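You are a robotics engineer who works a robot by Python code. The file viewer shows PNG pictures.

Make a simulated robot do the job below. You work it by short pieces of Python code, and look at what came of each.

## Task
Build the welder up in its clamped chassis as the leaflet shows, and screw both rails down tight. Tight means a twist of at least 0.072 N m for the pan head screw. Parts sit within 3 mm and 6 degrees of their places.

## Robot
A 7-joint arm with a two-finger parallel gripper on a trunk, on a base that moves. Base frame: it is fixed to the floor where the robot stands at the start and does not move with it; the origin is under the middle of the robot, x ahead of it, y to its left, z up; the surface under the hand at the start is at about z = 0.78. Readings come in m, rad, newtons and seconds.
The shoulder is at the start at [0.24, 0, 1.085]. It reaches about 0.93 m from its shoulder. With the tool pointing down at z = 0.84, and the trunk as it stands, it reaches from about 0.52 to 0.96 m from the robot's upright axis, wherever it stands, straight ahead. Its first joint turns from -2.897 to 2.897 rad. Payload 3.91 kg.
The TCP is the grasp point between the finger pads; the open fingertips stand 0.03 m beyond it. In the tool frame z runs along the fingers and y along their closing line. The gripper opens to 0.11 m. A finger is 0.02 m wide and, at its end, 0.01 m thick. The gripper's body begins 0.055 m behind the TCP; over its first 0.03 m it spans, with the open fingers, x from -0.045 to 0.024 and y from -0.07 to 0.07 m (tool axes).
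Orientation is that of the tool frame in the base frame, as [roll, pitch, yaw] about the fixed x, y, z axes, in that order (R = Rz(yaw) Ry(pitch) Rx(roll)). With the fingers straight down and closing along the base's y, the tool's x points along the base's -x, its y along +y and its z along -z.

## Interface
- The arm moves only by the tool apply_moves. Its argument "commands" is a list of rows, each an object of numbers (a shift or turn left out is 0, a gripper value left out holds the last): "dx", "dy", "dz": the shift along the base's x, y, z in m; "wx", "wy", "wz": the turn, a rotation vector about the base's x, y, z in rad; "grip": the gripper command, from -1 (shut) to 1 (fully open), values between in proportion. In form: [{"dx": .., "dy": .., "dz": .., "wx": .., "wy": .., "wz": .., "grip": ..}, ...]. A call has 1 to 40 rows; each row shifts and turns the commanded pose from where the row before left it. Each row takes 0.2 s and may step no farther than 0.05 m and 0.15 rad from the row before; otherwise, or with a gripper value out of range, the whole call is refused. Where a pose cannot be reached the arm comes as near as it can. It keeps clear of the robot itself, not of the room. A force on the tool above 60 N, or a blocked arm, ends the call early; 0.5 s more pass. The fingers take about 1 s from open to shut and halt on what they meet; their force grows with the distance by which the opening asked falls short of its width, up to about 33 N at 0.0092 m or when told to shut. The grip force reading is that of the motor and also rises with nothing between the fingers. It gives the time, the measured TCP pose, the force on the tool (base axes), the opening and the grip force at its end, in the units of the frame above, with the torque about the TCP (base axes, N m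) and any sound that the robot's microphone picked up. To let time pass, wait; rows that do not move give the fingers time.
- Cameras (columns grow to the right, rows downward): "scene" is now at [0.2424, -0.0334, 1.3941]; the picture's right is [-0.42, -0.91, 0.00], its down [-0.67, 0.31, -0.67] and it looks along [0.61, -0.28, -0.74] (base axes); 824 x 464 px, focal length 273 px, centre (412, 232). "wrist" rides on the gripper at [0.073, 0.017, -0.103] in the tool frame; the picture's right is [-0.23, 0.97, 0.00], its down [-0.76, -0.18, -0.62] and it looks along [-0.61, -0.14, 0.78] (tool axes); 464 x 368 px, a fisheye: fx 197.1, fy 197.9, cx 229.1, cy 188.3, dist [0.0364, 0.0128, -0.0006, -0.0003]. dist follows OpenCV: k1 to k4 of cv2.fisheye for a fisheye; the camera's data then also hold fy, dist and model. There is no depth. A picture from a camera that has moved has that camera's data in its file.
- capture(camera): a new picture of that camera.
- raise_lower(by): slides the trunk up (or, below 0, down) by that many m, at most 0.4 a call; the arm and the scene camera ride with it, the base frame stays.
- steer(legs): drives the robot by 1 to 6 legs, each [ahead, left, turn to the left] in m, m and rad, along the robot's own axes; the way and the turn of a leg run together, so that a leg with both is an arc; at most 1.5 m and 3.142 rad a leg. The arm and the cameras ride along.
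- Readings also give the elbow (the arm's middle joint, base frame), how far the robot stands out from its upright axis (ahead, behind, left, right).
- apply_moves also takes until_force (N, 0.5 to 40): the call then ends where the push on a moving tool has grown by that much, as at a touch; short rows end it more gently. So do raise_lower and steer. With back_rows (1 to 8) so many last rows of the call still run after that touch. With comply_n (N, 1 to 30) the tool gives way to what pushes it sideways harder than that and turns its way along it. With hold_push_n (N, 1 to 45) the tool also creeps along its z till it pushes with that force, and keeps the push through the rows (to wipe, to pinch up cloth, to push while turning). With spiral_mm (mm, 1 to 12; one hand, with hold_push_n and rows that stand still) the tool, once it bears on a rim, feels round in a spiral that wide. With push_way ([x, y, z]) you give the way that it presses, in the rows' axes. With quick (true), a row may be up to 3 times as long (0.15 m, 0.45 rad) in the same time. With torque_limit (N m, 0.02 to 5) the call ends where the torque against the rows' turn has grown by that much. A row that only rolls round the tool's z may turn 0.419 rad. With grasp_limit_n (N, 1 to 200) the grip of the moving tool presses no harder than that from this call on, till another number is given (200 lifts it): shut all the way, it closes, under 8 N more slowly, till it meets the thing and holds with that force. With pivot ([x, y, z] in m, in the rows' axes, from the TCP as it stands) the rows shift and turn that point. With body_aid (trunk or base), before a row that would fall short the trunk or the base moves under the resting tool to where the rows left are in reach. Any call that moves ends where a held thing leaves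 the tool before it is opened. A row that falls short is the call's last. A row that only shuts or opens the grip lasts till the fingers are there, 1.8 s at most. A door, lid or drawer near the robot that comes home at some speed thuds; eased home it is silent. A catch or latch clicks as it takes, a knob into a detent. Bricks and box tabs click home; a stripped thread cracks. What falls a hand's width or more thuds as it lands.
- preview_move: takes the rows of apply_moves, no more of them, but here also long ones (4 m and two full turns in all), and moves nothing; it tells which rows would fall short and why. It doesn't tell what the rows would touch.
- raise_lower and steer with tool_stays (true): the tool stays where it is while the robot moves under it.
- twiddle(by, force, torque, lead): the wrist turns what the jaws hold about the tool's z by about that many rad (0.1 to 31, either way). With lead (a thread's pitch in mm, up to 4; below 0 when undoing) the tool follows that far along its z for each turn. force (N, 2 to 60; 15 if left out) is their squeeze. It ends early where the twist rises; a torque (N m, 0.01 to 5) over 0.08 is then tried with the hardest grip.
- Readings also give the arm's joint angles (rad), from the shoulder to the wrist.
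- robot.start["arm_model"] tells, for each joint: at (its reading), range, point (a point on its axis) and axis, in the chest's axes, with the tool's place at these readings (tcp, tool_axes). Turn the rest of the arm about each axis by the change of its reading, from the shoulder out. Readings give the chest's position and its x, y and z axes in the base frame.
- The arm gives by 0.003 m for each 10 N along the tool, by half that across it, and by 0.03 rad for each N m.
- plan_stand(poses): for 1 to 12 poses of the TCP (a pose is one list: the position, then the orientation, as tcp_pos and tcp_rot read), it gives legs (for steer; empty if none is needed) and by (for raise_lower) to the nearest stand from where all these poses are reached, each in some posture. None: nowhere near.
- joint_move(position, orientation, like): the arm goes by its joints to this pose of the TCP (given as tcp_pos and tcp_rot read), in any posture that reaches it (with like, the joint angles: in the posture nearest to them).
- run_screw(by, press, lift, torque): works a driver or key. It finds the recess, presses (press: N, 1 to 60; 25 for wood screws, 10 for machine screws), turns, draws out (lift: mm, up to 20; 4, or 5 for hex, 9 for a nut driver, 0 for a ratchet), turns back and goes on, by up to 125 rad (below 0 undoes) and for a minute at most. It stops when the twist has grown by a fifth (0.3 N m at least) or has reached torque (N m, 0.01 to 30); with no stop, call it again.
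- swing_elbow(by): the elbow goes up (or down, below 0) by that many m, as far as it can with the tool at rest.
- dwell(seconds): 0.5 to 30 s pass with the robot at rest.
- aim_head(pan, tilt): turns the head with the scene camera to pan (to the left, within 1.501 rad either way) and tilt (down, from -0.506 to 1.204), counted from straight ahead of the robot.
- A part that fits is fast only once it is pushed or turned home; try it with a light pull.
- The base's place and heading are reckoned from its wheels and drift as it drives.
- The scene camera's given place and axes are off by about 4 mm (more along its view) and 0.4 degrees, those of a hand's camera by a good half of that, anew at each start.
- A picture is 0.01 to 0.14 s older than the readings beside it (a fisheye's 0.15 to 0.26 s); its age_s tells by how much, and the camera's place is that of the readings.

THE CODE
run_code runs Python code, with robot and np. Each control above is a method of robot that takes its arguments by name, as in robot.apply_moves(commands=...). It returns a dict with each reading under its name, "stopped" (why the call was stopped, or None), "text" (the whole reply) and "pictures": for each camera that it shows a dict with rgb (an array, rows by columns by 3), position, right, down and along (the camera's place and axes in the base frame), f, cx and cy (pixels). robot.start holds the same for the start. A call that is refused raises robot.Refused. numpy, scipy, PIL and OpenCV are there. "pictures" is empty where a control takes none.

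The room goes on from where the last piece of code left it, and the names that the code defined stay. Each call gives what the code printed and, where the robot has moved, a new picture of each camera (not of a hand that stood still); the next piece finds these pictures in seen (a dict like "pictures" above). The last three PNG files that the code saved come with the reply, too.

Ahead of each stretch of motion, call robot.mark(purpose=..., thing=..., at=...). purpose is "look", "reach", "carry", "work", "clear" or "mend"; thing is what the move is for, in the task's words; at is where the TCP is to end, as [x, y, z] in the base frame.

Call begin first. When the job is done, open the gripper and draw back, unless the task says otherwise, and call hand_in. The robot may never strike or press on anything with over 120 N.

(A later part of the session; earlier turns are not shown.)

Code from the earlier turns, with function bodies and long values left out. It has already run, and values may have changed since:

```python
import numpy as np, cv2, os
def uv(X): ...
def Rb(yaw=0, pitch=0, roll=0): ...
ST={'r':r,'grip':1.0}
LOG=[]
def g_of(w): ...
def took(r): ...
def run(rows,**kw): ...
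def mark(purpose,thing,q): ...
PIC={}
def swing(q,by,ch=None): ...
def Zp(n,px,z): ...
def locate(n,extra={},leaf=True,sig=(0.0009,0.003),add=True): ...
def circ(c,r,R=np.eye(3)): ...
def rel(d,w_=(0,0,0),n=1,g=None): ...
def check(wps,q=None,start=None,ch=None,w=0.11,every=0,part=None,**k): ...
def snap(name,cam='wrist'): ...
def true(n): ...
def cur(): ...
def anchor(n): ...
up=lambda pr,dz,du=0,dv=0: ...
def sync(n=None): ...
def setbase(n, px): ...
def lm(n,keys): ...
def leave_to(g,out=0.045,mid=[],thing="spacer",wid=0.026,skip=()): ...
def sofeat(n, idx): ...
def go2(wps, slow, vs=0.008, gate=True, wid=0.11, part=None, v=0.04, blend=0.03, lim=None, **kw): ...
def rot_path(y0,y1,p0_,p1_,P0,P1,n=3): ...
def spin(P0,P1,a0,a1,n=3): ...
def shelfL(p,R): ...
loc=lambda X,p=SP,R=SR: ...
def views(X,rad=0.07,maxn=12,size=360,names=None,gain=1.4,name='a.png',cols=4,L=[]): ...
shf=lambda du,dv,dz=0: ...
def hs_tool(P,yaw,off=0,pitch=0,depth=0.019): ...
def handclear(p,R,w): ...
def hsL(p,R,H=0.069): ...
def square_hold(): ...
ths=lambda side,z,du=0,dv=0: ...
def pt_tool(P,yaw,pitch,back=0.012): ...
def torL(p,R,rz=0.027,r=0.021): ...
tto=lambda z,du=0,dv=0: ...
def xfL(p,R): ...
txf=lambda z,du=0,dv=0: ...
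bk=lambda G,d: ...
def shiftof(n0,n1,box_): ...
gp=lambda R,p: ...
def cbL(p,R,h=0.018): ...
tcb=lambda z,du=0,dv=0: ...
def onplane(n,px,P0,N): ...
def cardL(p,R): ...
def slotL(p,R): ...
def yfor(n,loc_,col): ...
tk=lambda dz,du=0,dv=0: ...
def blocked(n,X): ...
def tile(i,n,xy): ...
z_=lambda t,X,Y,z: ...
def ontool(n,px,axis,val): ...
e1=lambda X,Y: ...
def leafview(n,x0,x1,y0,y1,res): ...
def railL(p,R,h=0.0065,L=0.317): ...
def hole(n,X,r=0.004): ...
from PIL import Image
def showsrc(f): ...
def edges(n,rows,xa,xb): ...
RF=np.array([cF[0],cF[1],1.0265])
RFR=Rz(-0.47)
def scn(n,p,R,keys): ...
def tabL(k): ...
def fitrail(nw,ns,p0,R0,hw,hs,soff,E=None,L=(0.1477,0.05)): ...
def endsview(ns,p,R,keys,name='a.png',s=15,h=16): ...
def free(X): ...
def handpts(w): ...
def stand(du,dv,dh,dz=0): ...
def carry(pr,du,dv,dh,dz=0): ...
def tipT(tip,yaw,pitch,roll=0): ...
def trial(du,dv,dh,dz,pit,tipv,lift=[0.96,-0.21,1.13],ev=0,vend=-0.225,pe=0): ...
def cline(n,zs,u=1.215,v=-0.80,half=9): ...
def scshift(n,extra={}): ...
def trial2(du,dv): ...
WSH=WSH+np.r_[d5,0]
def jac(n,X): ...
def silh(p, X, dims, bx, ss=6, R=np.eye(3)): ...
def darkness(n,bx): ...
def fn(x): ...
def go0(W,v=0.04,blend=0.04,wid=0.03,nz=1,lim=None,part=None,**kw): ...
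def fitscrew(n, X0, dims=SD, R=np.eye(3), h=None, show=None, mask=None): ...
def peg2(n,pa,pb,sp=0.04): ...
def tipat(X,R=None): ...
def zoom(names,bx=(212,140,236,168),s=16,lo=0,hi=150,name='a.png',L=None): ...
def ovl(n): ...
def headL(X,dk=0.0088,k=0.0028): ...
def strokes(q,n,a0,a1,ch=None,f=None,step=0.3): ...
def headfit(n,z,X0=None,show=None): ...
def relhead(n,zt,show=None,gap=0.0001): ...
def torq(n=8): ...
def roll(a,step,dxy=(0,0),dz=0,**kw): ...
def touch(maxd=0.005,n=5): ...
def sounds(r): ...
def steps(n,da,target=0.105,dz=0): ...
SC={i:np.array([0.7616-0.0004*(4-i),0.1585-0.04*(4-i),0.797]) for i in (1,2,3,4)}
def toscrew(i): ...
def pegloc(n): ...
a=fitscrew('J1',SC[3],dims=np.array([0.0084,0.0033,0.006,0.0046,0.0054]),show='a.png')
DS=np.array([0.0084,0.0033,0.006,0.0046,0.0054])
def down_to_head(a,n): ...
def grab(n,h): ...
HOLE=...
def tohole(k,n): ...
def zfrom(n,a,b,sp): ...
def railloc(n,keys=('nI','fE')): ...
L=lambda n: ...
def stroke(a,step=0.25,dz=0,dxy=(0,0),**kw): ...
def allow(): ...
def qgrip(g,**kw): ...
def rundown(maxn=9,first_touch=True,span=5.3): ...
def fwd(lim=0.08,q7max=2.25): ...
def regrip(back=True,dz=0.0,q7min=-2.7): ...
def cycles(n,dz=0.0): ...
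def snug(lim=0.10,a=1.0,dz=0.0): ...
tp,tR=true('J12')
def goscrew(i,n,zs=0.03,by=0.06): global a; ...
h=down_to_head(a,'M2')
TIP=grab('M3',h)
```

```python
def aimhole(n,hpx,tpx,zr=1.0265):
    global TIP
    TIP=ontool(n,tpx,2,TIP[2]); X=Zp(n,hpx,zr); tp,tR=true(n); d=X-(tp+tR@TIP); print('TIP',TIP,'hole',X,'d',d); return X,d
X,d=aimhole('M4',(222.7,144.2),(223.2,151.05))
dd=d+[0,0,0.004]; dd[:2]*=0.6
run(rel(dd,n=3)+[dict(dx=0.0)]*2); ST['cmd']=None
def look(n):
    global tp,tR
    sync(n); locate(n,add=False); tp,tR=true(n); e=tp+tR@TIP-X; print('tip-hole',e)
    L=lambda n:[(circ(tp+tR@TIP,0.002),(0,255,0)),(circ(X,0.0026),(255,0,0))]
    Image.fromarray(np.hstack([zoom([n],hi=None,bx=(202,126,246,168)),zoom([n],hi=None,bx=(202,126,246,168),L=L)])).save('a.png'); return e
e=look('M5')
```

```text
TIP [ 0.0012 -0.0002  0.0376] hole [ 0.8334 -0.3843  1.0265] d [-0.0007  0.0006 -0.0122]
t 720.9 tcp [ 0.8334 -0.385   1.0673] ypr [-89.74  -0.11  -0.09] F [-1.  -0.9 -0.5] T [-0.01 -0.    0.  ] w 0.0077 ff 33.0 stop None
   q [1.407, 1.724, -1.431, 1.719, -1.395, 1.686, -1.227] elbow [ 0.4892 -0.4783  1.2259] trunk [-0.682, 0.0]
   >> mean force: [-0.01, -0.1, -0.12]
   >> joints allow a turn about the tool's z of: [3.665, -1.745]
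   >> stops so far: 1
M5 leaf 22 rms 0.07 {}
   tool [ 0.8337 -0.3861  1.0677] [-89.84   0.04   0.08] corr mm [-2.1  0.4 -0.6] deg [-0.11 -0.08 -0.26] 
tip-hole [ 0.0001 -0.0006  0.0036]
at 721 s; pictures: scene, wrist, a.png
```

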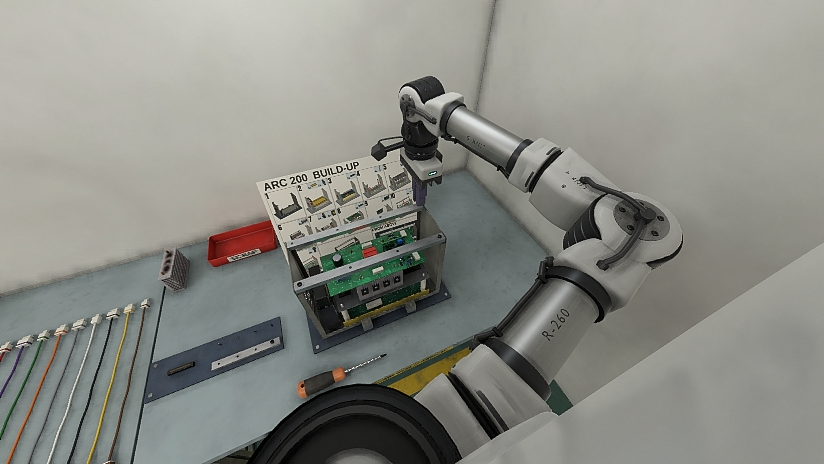

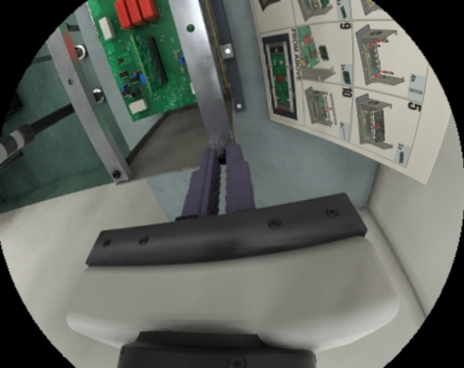

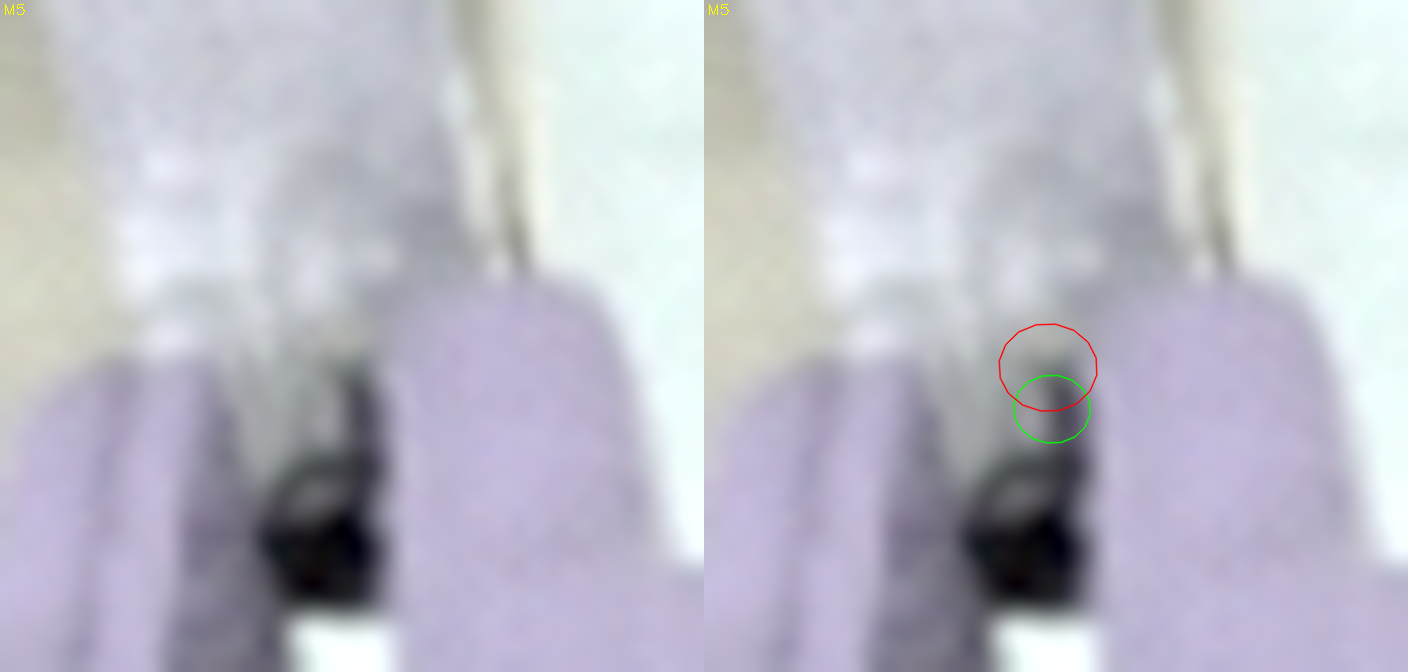

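```python
r=run(rel([0,0.0003,0])+rel([0,0,-0.0125],n=10),until_force=2.5)
look('M6')
```

```text
t 722.8 tcp [ 0.8327 -0.3851  1.0649] ypr [-89.74  -0.23   0.03] F [-1.3  0.9  0.1] T [ 0.07  0.01 -0.01] w 0.0077 ff 32.8 stop stopped in row 7: the force on the tool changed by as much as was asked; the commanded pose now lies on the row's line, as far along as the tool got
   q [1.41, 1.719, -1.435, 1.726, -1.4, 1.681, -1.223] elbow [ 0.4883 -0.4774  1.2225] trunk [-0.681, 0.001]
   >> joints allow a turn about the tool's z of: [3.665, -1.745]
   >> stops so far: 1
   >> stopped in row 7: the force on the tool changed by as much as was asked; the commanded pose now lies on the row's line, as far along as the tool got
M6 leaf 22 rms 0.08 {}
   tool [ 0.8329 -0.3856  1.064 ] [-89.87  -0.04   0.04] corr mm [-1.9  0.2 -1.3] deg [-0.14 -0.12 -0.28] 
tip-hole [-0.0007 -0.0001 -0.0001]
at 723 s; pictures: scene, wrist, a.png
```

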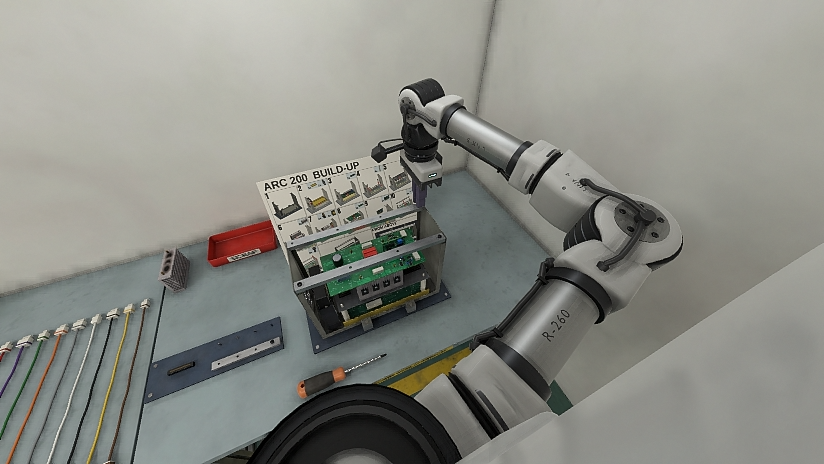

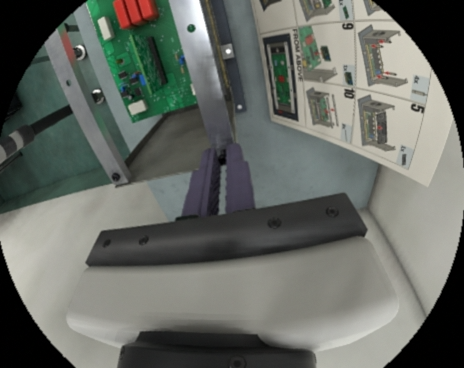

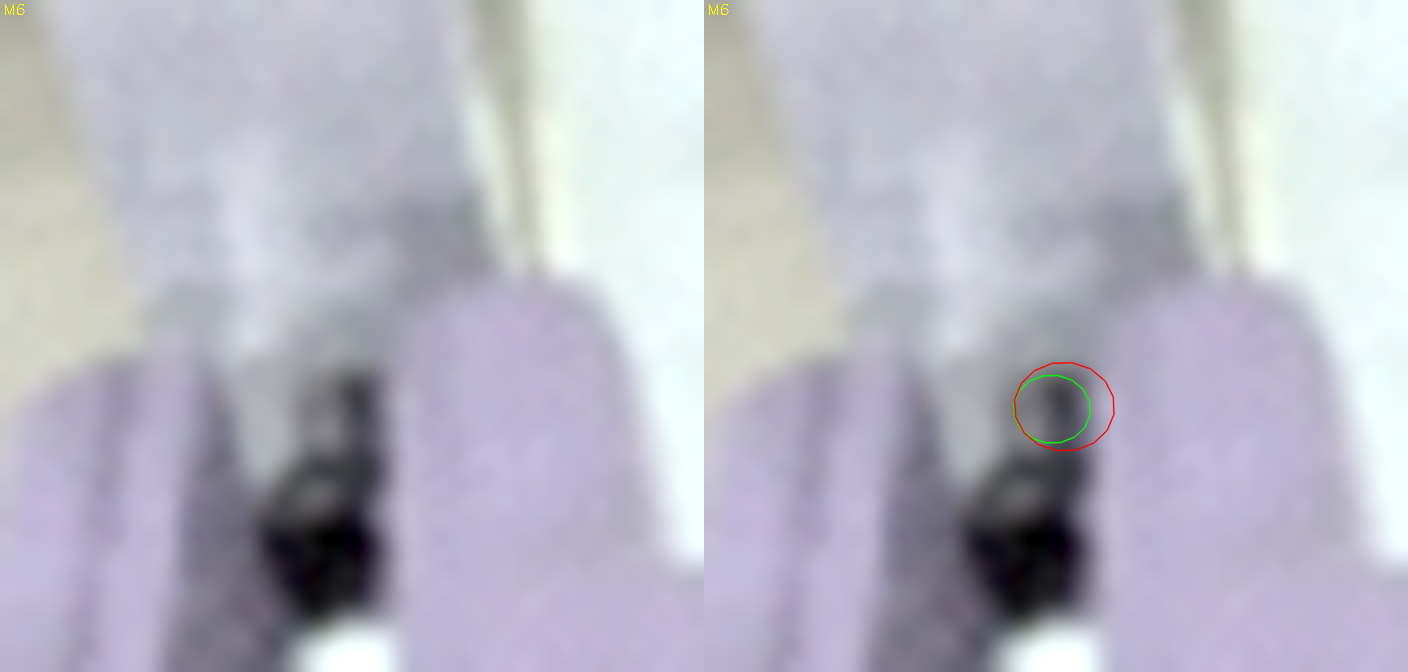

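```python
r=run(rel([0.0009,0.0001,0.0004])+rel([0,0,0])+rel([0,0,-0.0085],n=8),until_force=2.5)
look('M7')
```

```text
t 724.5 tcp [ 0.8338 -0.3844  1.0628] ypr [-89.74  -0.23   0.03] F [-0.1  1.1  0.7] T [ 0.07  0.02 -0.01] w 0.0077 ff 33.3 stop stopped in row 6: the force on the tool changed by as much as was asked; the commanded pose now lies on the row's line, as far along as the tool got
   q [1.408, 1.719, -1.435, 1.723, -1.4, 1.679, -1.225] elbow [ 0.4896 -0.4777  1.2211] trunk [-0.681, 0.001]
   >> joints allow a turn about the tool's z of: [3.665, -1.745]
   >> stops so far: 1
   >> stopped in row 6: the force on the tool changed by as much as was asked; the commanded pose now lies on the row's line, as far along as the tool got
M7 leaf 22 rms 0.09 {}
   tool [ 0.8342 -0.3853  1.0634] [-89.9   -0.04   0.02] corr mm [-1.9  0.3 -0.4] deg [-0.12 -0.14 -0.24] 
tip-hole [ 0.0006  0.0003 -0.0007]
at 725 s; pictures: scene, wrist, a.png
```

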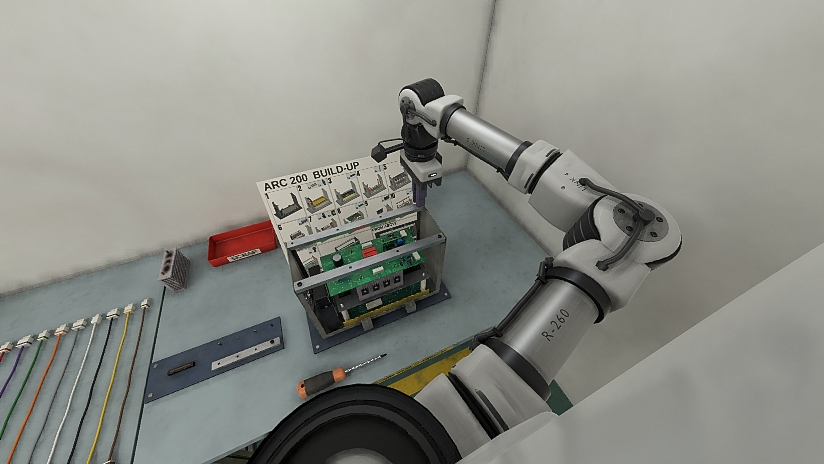

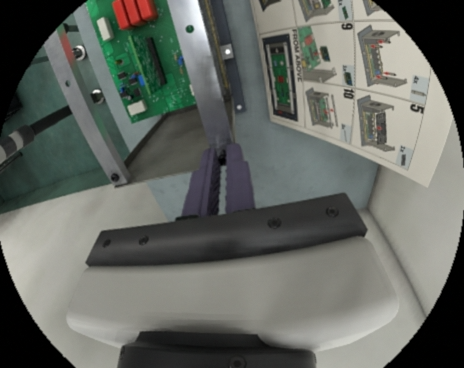

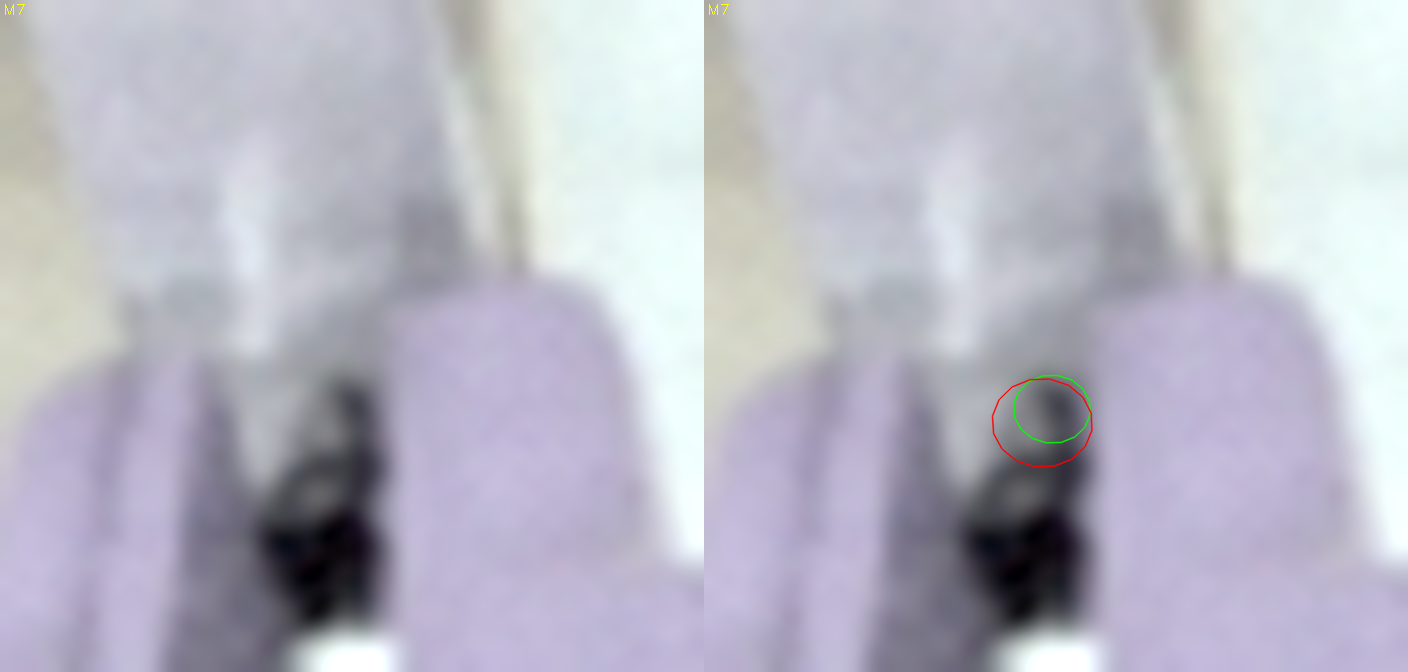

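```python
import inspect
e=look('M8')
for n in ['M3','M4','M5','M6','M7','M8']:
    if n in PIC:
        try: print(n,true(n)[0], true(n)[0]+true(n)[1]@TIP-X)
        except Exception as ex: print(n,ex)
ns=[n for n in ['M4','M5','M6','M8'] if n in PIC]
ims=[zoom([n],hi=None,bx=(208,136,238,164)) for n in ns]
print([i.shape for i in ims])
Image.fromarray(np.vstack([np.hstack(ims[:2]),np.hstack(ims[2:4])])).save('b.png')
print(HOLE)
```

```text
M8 leaf 22 rms 0.09 {}
   tool [ 0.8342 -0.3853  1.0634] [-89.9   -0.04   0.02] corr mm [-1.9  0.3 -0.4] deg [-0.12 -0.14 -0.24] 
tip-hole [ 0.0006  0.0003 -0.0007]
M3 [0.7604 0.0788 0.8246] [-0.0731  0.4641 -0.2395]
M4 [ 0.8343 -0.386   1.0763] [ 0.0007 -0.0006  0.0122]
M5 [ 0.8337 -0.3861  1.0677] [ 0.0001 -0.0006  0.0036]
M6 [ 0.8329 -0.3856  1.064 ] [-0.0007 -0.0001 -0.0001]
M7 [ 0.8342 -0.3853  1.0634] [ 0.0006  0.0003 -0.0007]
M8 [ 0.8342 -0.3853  1.0634] [ 0.0006  0.0003 -0.0007]
[(448, 480, 3), (448, 480, 3), (448, 480, 3), (448, 480, 3)]
{'LN': array([ 0.7264, -0.0891,  1.027 ]), 'RN': array([ 0.7238, -0.3843,  1.0268]), 'LF': array([ 0.8366, -0.0902,  1.027 ]), 'RF': array([ 0.834 , -0.385 ,  1.0268])}
at 725 s; pictures: a.png, b.png
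```

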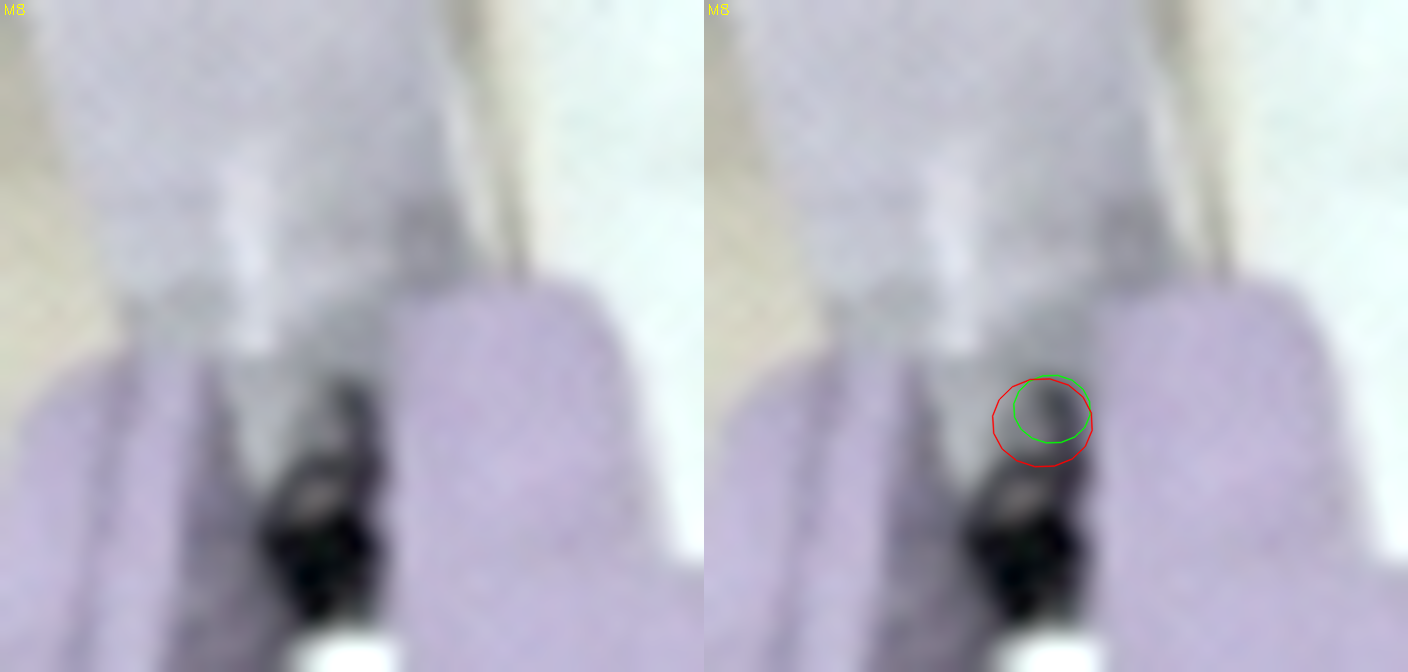

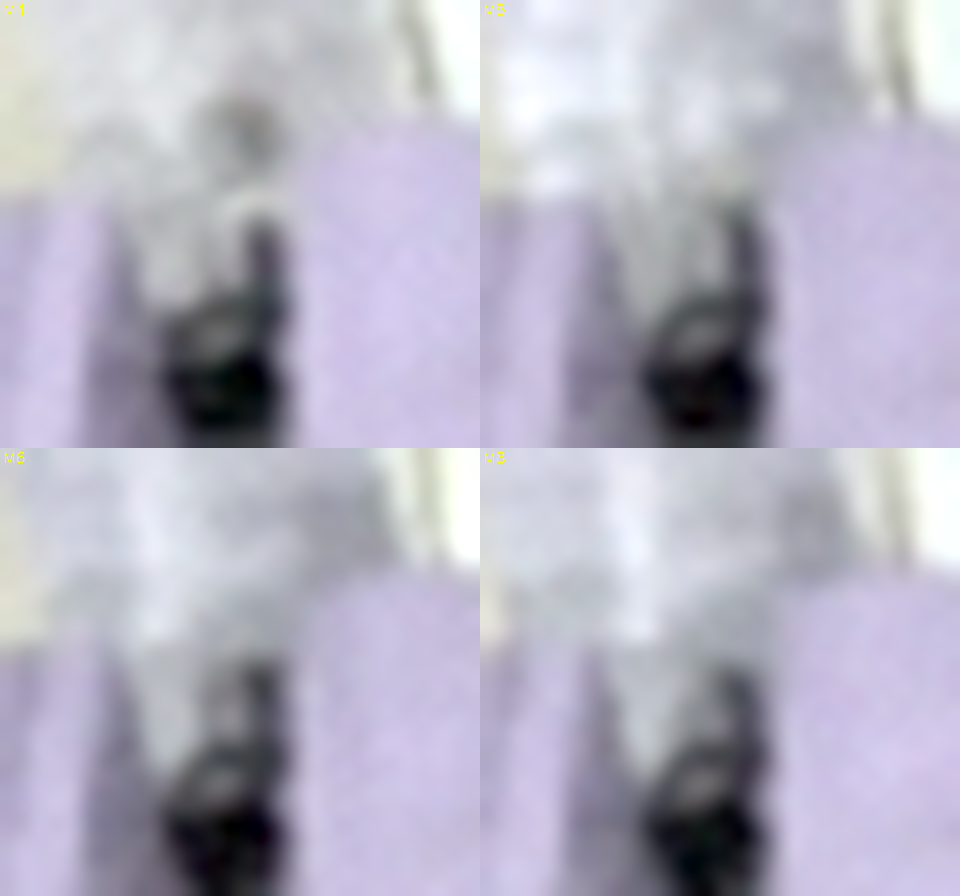

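```python
for i,l in enumerate(LOG):
    if l.get('time',0)>560 and (l.get('stopped') and 'force on the tool' in l['stopped'] or i>len(LOG)-8):
        print(i,l['time'],np.round(uv(np.array(l['tcp_pos']))+WSH[[0,1,3]],4),l['contact_force'],l['wrist_torque'],l['grip_width'],(l['stopped'] or '')[:30])
print(RF,RFR if 'RFR' in globals() else None)
print([k for k in PIC][-40:])
```

```text
187 573.2 [ 0.7252 -0.0901  1.0572] [-0.2, -0.3, 0.2] [0.01, 0.02, -0.03] 0.0155 stopped in row 4: the force on
201 604.4 [ 0.7243 -0.3809  1.06  ] [-0.9, 0.3, -0.4] [0.0, 0.05, 0.0] 0.0074 stopped in row 9: the force on
224 712.7 [0.7615 0.0757 0.8404] [-0.8, -0.4, 0.1] [-0.01, 0.02, 0.01] 0.0177 
225 714.0 [0.7611 0.0792 0.8237] [-0.3, 0.3, 0.6] [0.0, -0.02, 0.01] 0.0177 
226 714.9 [0.7611 0.0792 0.8232] [-0.9, -0.6, 0.3] [-0.01, 0.0, 0.01] 0.0078 
227 719.9 [ 0.8343 -0.3849  1.0759] [-0.9, 0.3, -0.3] [-0.01, 0.02, 0.0] 0.0077 
228 720.9 [ 0.8334 -0.385   1.0673] [-1.1, -0.8, -0.5] [-0.01, 0.0, 0.0] 0.0077 
229 722.8 [ 0.8327 -0.3851  1.0649] [-1.2, 1.1, 0.1] [0.07, 0.0, -0.01] 0.0077 stopped in row 7: the force on
230 724.5 [ 0.8338 -0.3844  1.0628] [0.0, 1.1, 0.7] [0.07, 0.01, -0.01] 0.0077 stopped in row 6: the force on
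[ 0.8353 -0.2376  1.0265] [[ 1.      0.0082  0.    ]
 [-0.0082  1.     -0.    ]
 [-0.      0.      1.    ]]
['G5s', 'G6', 'G7', 'G8', 'G9', 'G10', 'G11', 'G12', 'G12s', 'G13', 'G14', 'G15', 'G16', 'G17', 'G18', 'G19', 'G20', 'J1', 'J2', 'J3', 'J4', 'J4s', 'J5', 'J6', 'J7', 'J8', 'J9', 'J10', 'J11', 'J12', 'M1', 'M1s', 'M2', 'M3', 'M4', 'M4s', 'M5', 'M6', 'M7', 'M8']
at 725 s; pictures: none, as the robot has not moved
```

```python
r=run(rel([0.0,0.0007,0.0002])+rel([0,0,0])+rel([0,0,-0.0064],n=6),until_force=2.5)
look('M9')
```

```text
t 726.7 tcp [ 0.8337 -0.3833  1.0577] ypr [-89.74  -0.23  -0.09] F [0.4 0.5 0.3] T [0.03 0.02 0.01] w 0.0077 ff 33.3 stop stopped in row 8: the force on the tool changed by as much as was asked; the commanded pose now lies on the row's line, as far along as the tool got
   q [1.408, 1.712, -1.443, 1.73, -1.407, 1.674, -1.222] elbow [ 0.4878 -0.4778  1.224 ] trunk [-0.681, 0.001]
   >> joints allow a turn about the tool's z of: [3.84, -1.745]
   >> stops so far: 1
   >> stopped in row 8: the force on the tool changed by as much as was asked; the commanded pose now lies on the row's line, as far along as the tool got
M9 leaf 22 rms 0.09 {}
   tool [ 0.8337 -0.3849  1.0581] [-89.88  -0.02   0.01] corr mm [-2.   0.2 -0.2] deg [-0.17 -0.09 -0.2 ] 
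tip-hole [ 0.0001  0.0007 -0.006 ]
at 727 s; pictures: scene, wrist, a.png
```

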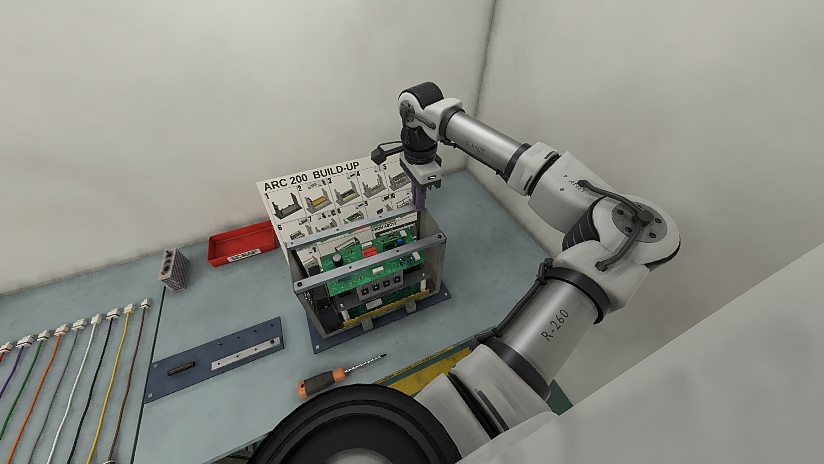

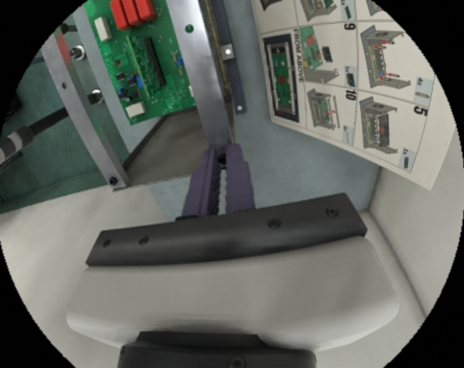

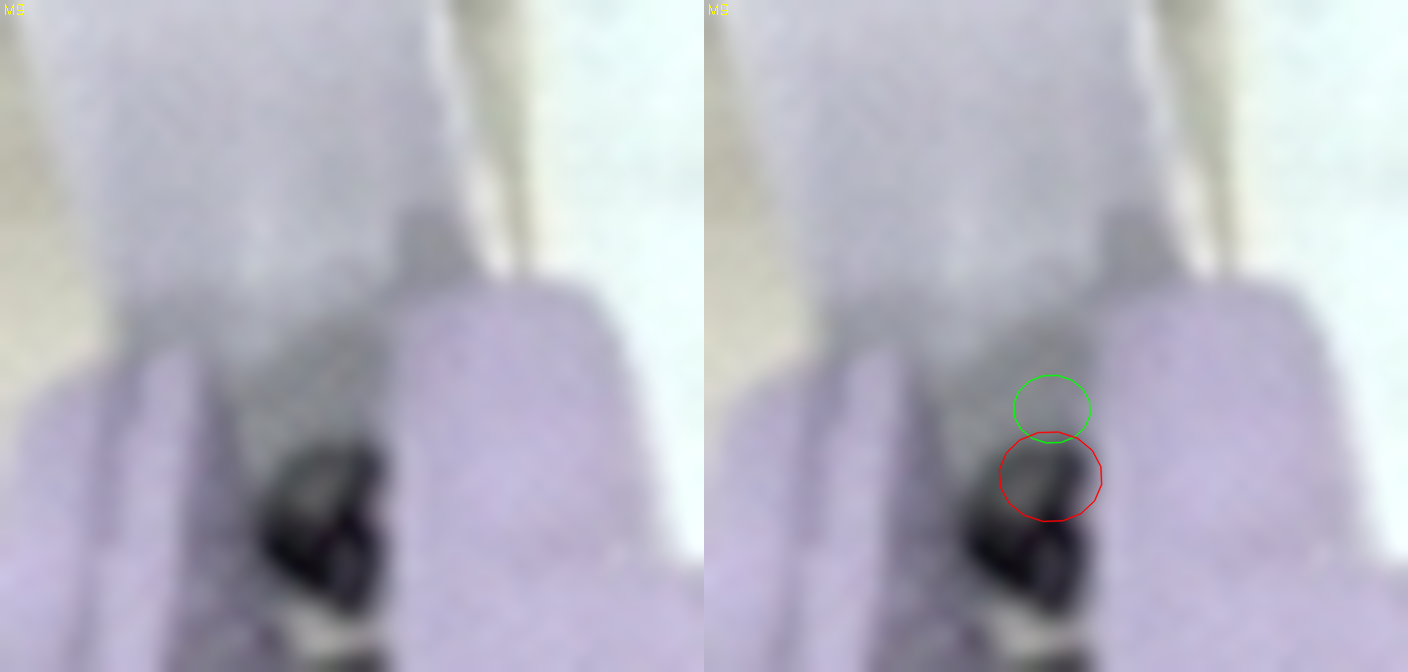

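```python
mark("work","pan head screw",[0.8337,-0.384,1.058])
TOT=[0.0]
r=fwd(lim=0.08)
if not r['stopped']:
    r=cycles(2,dz=0.0008)
```

```text
rolled 0.15 t 727.7 z 1.0571 F [0.5, 2.3, -0.9] Tz 0.01 w 0.0077 el 1.222 allow [3.665, -1.92] [] stopped in row 3: the torque grew by the amount asked; the commanded pose is now the measured one
   total 0.1
at 728 s; pictures: scene, wrist
```

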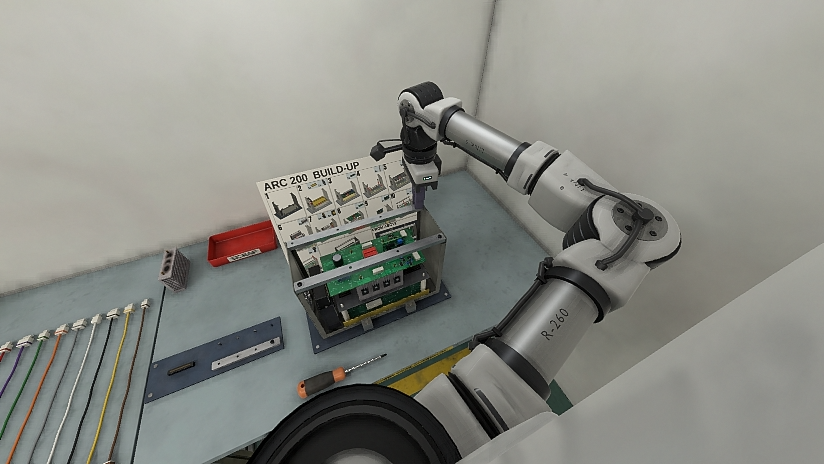

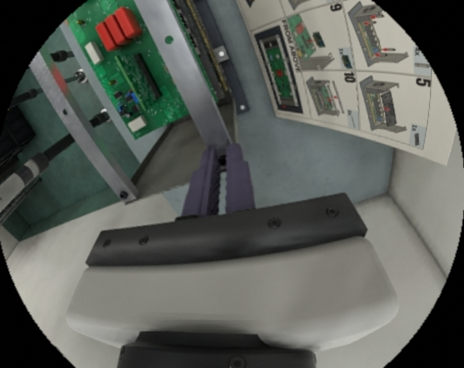

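```python
r=cycles(2,dz=0.0015)
```

```text
rolled -1.61 t 730.3 z 1.0596 F [-0.1, 0.3, 0.2] Tz 0.02 w 0.016 el 1.206 allow [5.411, -0.175] [] None
   rolled 4.88 t 736.4 z 1.0585 F [-0.1, 0.6, -1.8] Tz 0.01 w 0.0078 el 1.284 allow [0.698, -5.236] [] None
   total 5.0
   rolled -4.84 t 741.7 z 1.0593 F [-0.4, -0.8, 0.2] Tz -0.01 w 0.0158 el 1.211 allow [4.538, -0.349] [] None
   rolled 4.85 t 747.3 z 1.0589 F [-0.3, -0.1, 0.2] Tz 0.01 w 0.0079 el 1.282 allow [0.698, -5.236] [] None
   total 9.9
at 747 s; pictures: scene, wrist
```

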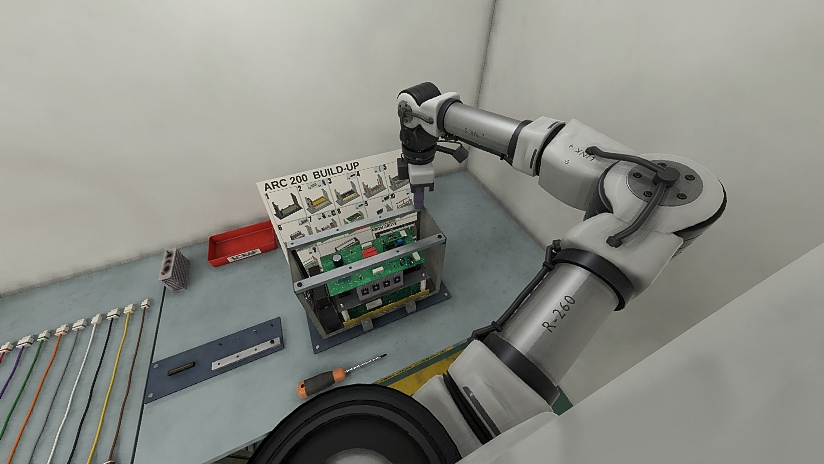

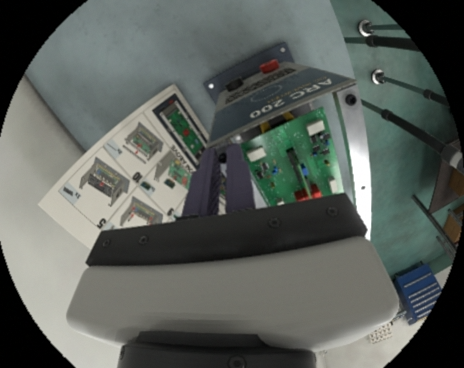

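```python
snap('M10')
r=cycles(6)
snap('M11')
Image.fromarray(zoom(['M10','M11'],hi=None,bx=(202,136,246,178))).save('a.png')
```

```text
rolled -4.86 t 751.6 z 1.0593 F [0.3, -0.7, -0.5] Tz 0.0 w 0.0156 el 1.210 allow [4.712, -0.349] [] None
   rolled 4.86 t 757.8 z 1.0588 F [-0.9, 0.3, -2.8] Tz -0.02 w 0.0077 el 1.288 allow [0.698, -5.236] [] None
   total 14.7
   rolled -4.84 t 762.9 z 1.0589 F [-0.1, 0.2, -0.4] Tz -0.01 w 0.0157 el 1.211 allow [4.538, -0.349] [] None
   rolled 4.84 t 768.4 z 1.0584 F [1.1, 2.3, 0.2] Tz 0.02 w 0.0079 el 1.291 allow [0.698, -5.236] [] None
   total 19.6
   rolled -4.83 t 772.8 z 1.0590 F [-0.1, 0.4, -0.2] Tz 0.01 w 0.0159 el 1.204 allow [5.585, -0.349] [] None
   rolled 4.84 t 779.0 z 1.0587 F [0.5, 0.0, -2.8] Tz 0.0 w 0.0075 el 1.276 allow [0.698, -5.236] [] None
   total 24.4
   rolled -4.86 t 784.1 z 1.0586 F [0.3, 0.0, 0.0] Tz 0.0 w 0.0154 el 1.206 allow [4.887, -0.349] [] None
   rolled 4.86 t 789.6 z 1.0566 F [1.2, 2.8, -0.1] Tz -0.01 w 0.0069 el 1.280 allow [0.698, -5.236] [] None
   total 29.3
   rolled -4.87 t 793.9 z 1.0588 F [-0.4, -0.3, -0.1] Tz 0.01 w 0.0162 el 1.211 allow [4.712, -0.349] [] None
   rolled 2.23 t 797.5 z 1.0585 F [-0.4, 0.4, -0.9] Tz 0.02 w 0.0076 el 1.250 allow [2.094, -2.443] [] stopped in row 11: the torque grew by the amount asked; the commanded pose is now the measured one
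   total 31.5
at 797 s; pictures: scene, wrist, a.png
```

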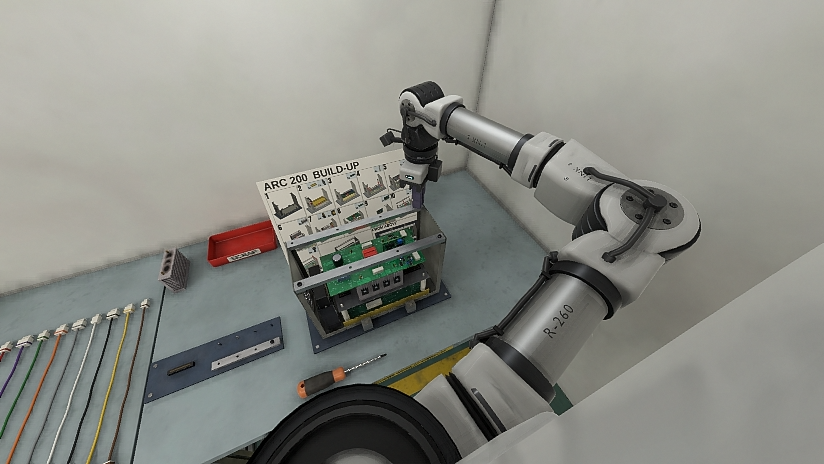

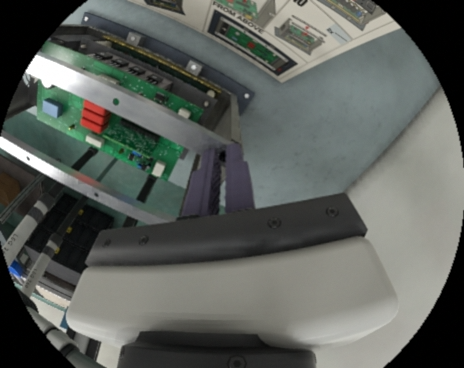

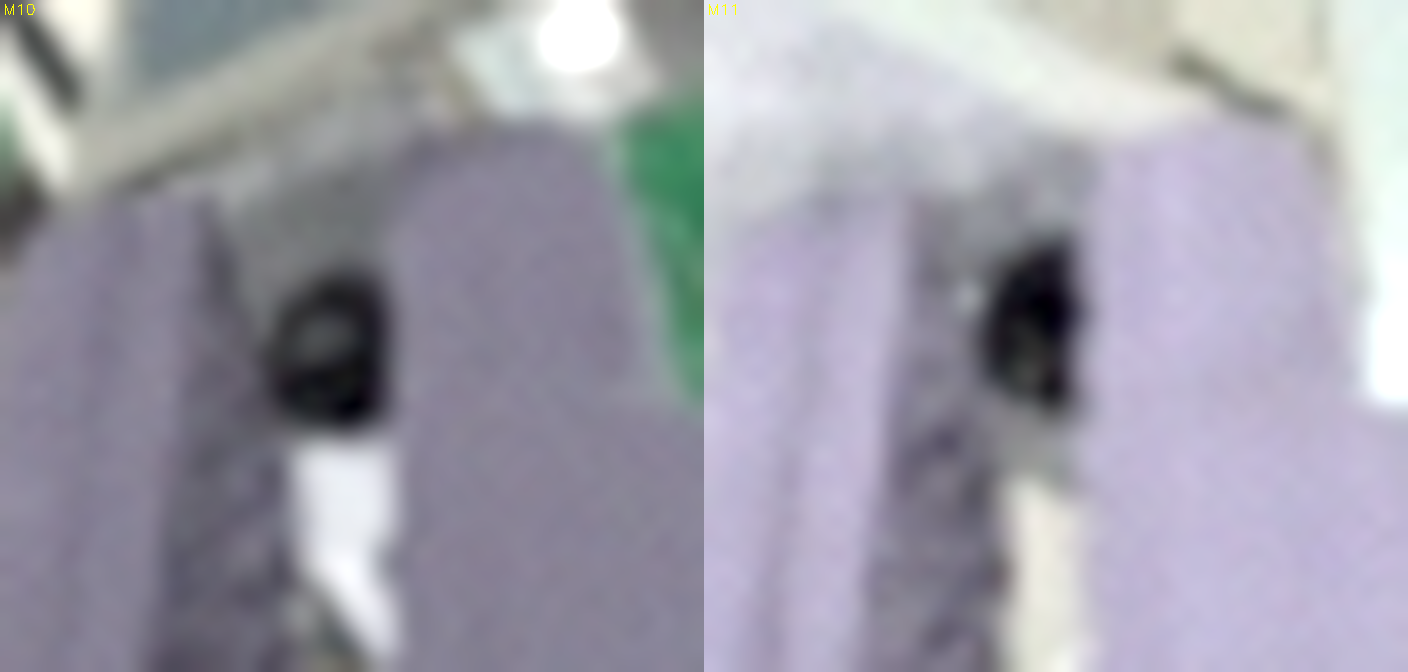

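```python
r=stroke(2.0,0.25,torque_limit=0.12)
print(r['text'])
```

```text
rolled 1.98 t 800.8 z 1.0582 F [1.1, 0.2, 1.3] Tz 0.05 w 0.0071 el 1.279 allow [1.047, -4.538] [] None
time: 800.8
tcp_pos: [0.783, -0.483, 1.0594]
tcp_rot: [-3.137, -0.009, -1.349]
contact_force: [1.1, 0.2, 1.3]
wrist_torque: [-0.04, 0.03, 0.05]
grip_width: 0.0071
finger_force: 33.1
joint angles: [1.422, 1.901, -1.592, 1.738, -1.258, 1.492, 1.548]
elbow: [0.4245, -0.5212, 1.2794]
joints allow a turn about the tool's z of: [1.047, -4.538]
trunk travel left (down, up): [-0.678, 0.004]
robot x, y, heading: [0.132, -0.1552, -0.103]
stands out: [0.741, 0.34, 0.34, 0.402]
chest position: [0.2721, -0.1709, 1.1646]
chest axes: [[0.9945, -0.1045, 0.0], [0.1045, 0.9945, 0.0], [0.0, 0.0, 1.0]]
head pan, tilt: [-0.431, 0.834]
stops so far: 1
at 801 s; pictures: scene, wrist
```

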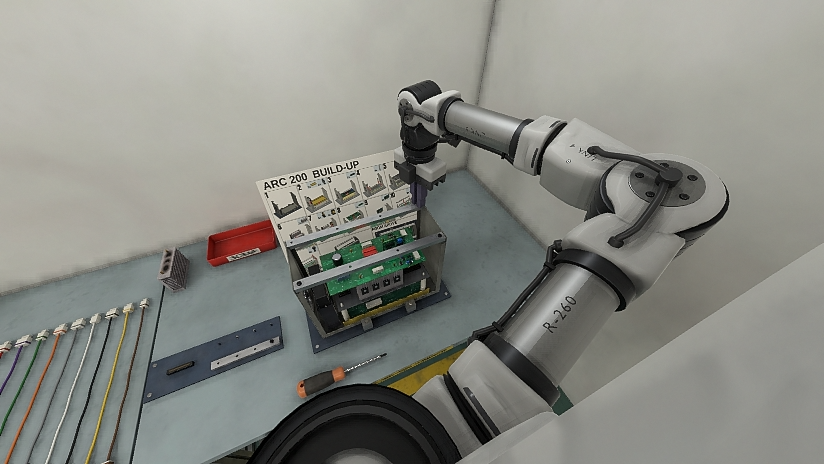

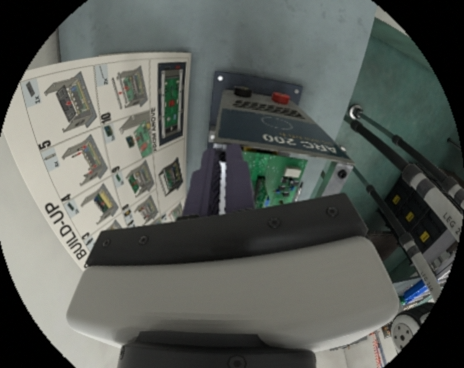

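```python
qgrip(g_of(0.016))
stroke(-2.6,0.4)
r=run(rel([0,0,-0.004],n=4),until_force=2.5)
snap('M12')
Image.fromarray(zoom(['M12'],hi=None,bx=(196,126,252,178))).save('a.png')
```

```text
   rolled -2.57 t 804.1 z 1.0588 F [0.7, 0.1, 0.9] Tz 0.02 w 0.0163 el 1.225 allow [3.665, -1.92] [] None
t 805.2 tcp [ 0.8345 -0.3842  1.0575] ypr [-101.72   -0.52   -0.15] F [-0.   0.1  1. ] T [-0.04  0.01  0.02] w 0.0163 ff 0.0 stop stopped in row 3: the force on the tool changed by as much as was asked; the commanded pose now lies on the row's line, as far along as the tool got
   q [1.408, 1.724, -1.447, 1.724, -1.389, 1.669, -1.018] elbow [ 0.4871 -0.4813  1.2248] trunk [-0.679, 0.004]
   >> joints allow a turn about the tool's z of: [3.491, -1.92]
   >> stops so far: 1
   >> stopped in row 3: the force on the tool changed by as much as was asked; the commanded pose now lies on the row's line, as far along as the tool got
at 805 s; pictures: scene, wrist, a.png
```

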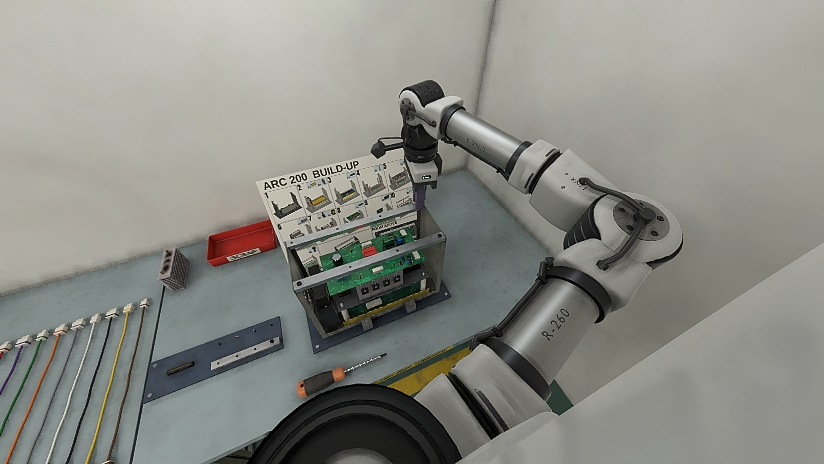

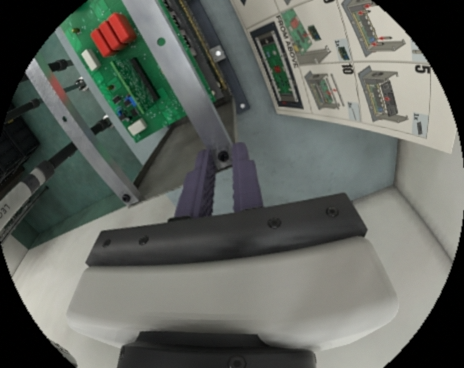

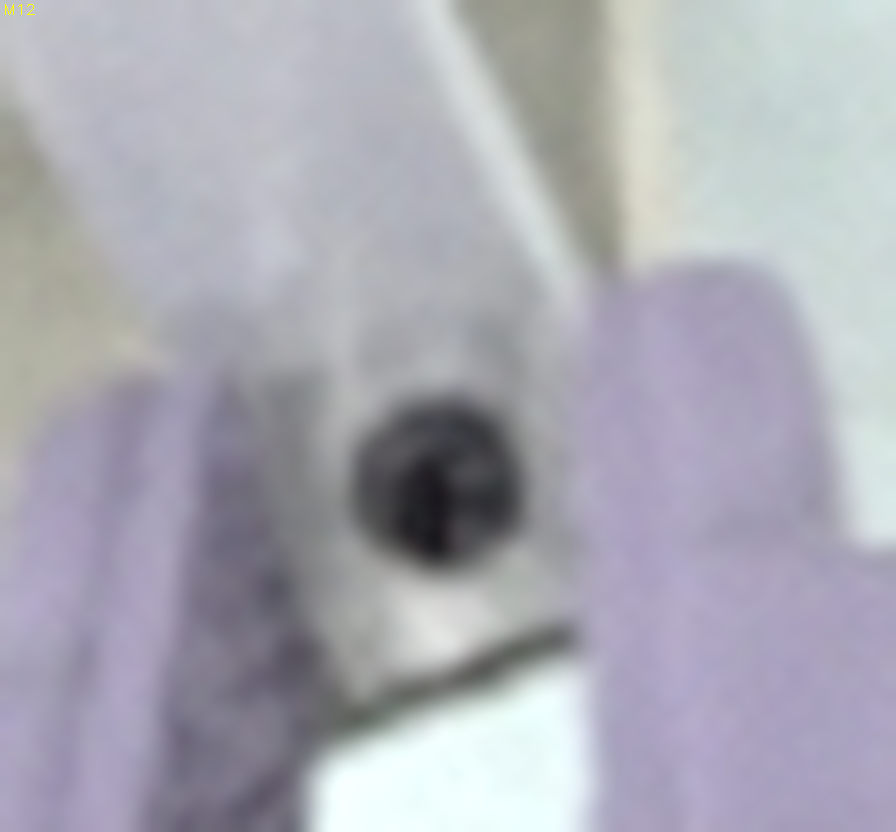

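```python
ST['r']=robot.apply_moves(commands=[dict(dz=0.0004)])
r=qgrip(-1,grasp_limit_n=200); print(r['grip_width'],r['contact_force'],r['wrist_torque'],cur()[0])
r=stroke(2.4,0.25,torque_limit=0.12)
```

```text
0.0073 [-1.2, 0.8, -0.4] [-0.05, 0.01, 0.0] [ 0.834  -0.3842  1.0591]
   rolled 2.36 t 810.8 z 1.0596 F [2.2, 2.3, 0.7] Tz 0.03 w 0.0072 el 1.279 allow [1.047, -4.363] [] None
at 811 s; pictures: scene, wrist
```

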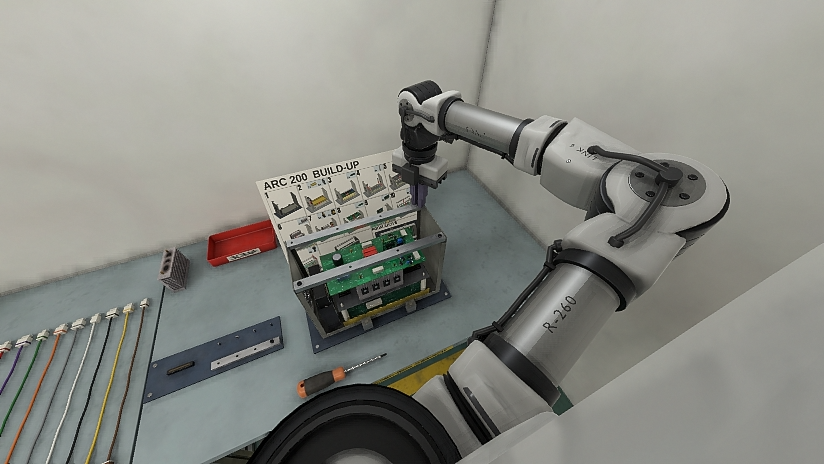

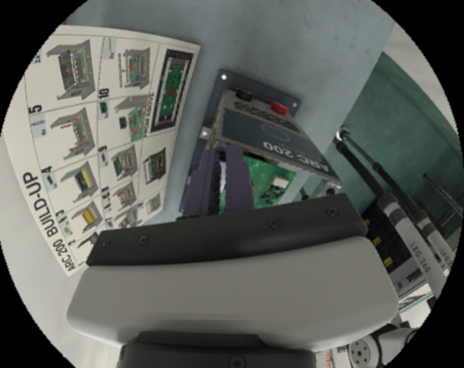

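```python
F=np.array(ST['r']['contact_force']); dxy=np.clip(F[:2],-6,6)*0.00013
qgrip(g_of(0.016))
r=stroke(-2.5,0.4,dz=-0.0017,dxy=dxy)
z=cur()[0][2]
if 1.0570<z<1.0582 and r['contact_force'][2]<2.0:
    r=qgrip(-1,grasp_limit_n=200); print(r['grip_width'],r['contact_force'],r['wrist_torque'],cur()[0])
```

```text
rolled -2.46 t 813.8 z 1.0586 F [-0.1, -0.9, 2.5] Tz -0.02 w 0.0161 el 1.225 allow [3.665, -1.745] [] None
at 814 s; pictures: scene, wrist
```

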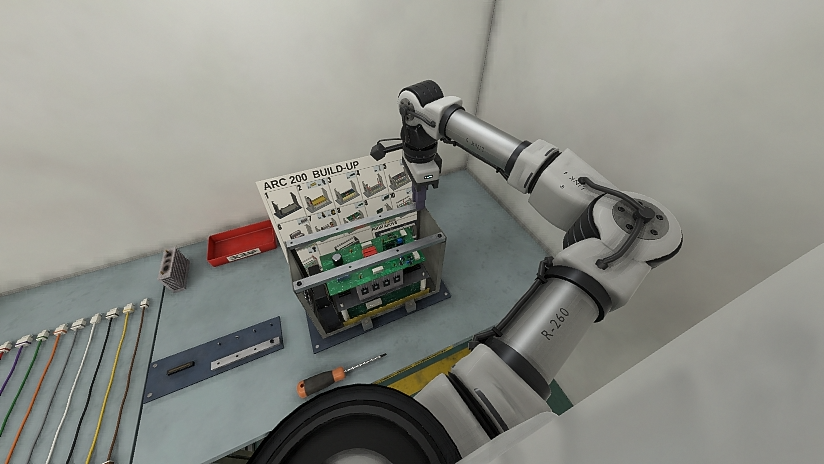

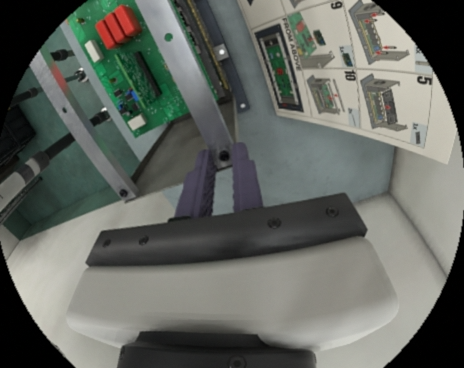

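```python
r=qgrip(-1,grasp_limit_n=200); print(r['grip_width'],r['contact_force'],r['wrist_torque'],cur()[0])
sync('M13'); locate('M13',add=False); locate('M12',add=False); locate('M11',add=False)
```

```text
0.0072 [1.6, -1.0, 1.5] [-0.01, -0.04, -0.01] [ 0.834  -0.3827  1.0584]
M13 leaf 18 rms 0.08 {}
   tool [ 0.8339 -0.3841  1.0587] [-96.19  -0.36  -0.07] corr mm [-3.   0.  -0.6] deg [-0.21  0.01 -0.24] 
M12 leaf 17 rms 0.07 {}
   tool [ 0.8341 -0.3851  1.0584] [-101.9    -0.39   -0.18] corr mm [-2.  -0.1 -0.6] deg [-0.22 -0.12 -0.24] 
M11 leaf 16 rms 0.10 {}
   tool [ 0.8335 -0.3847  1.0593] [-136.12   -0.38   -0.14] corr mm [-2.   0.2 -0.4] deg [-0.13 -0.13 -0.34]
at 815 s; pictures: scene, wrist
```

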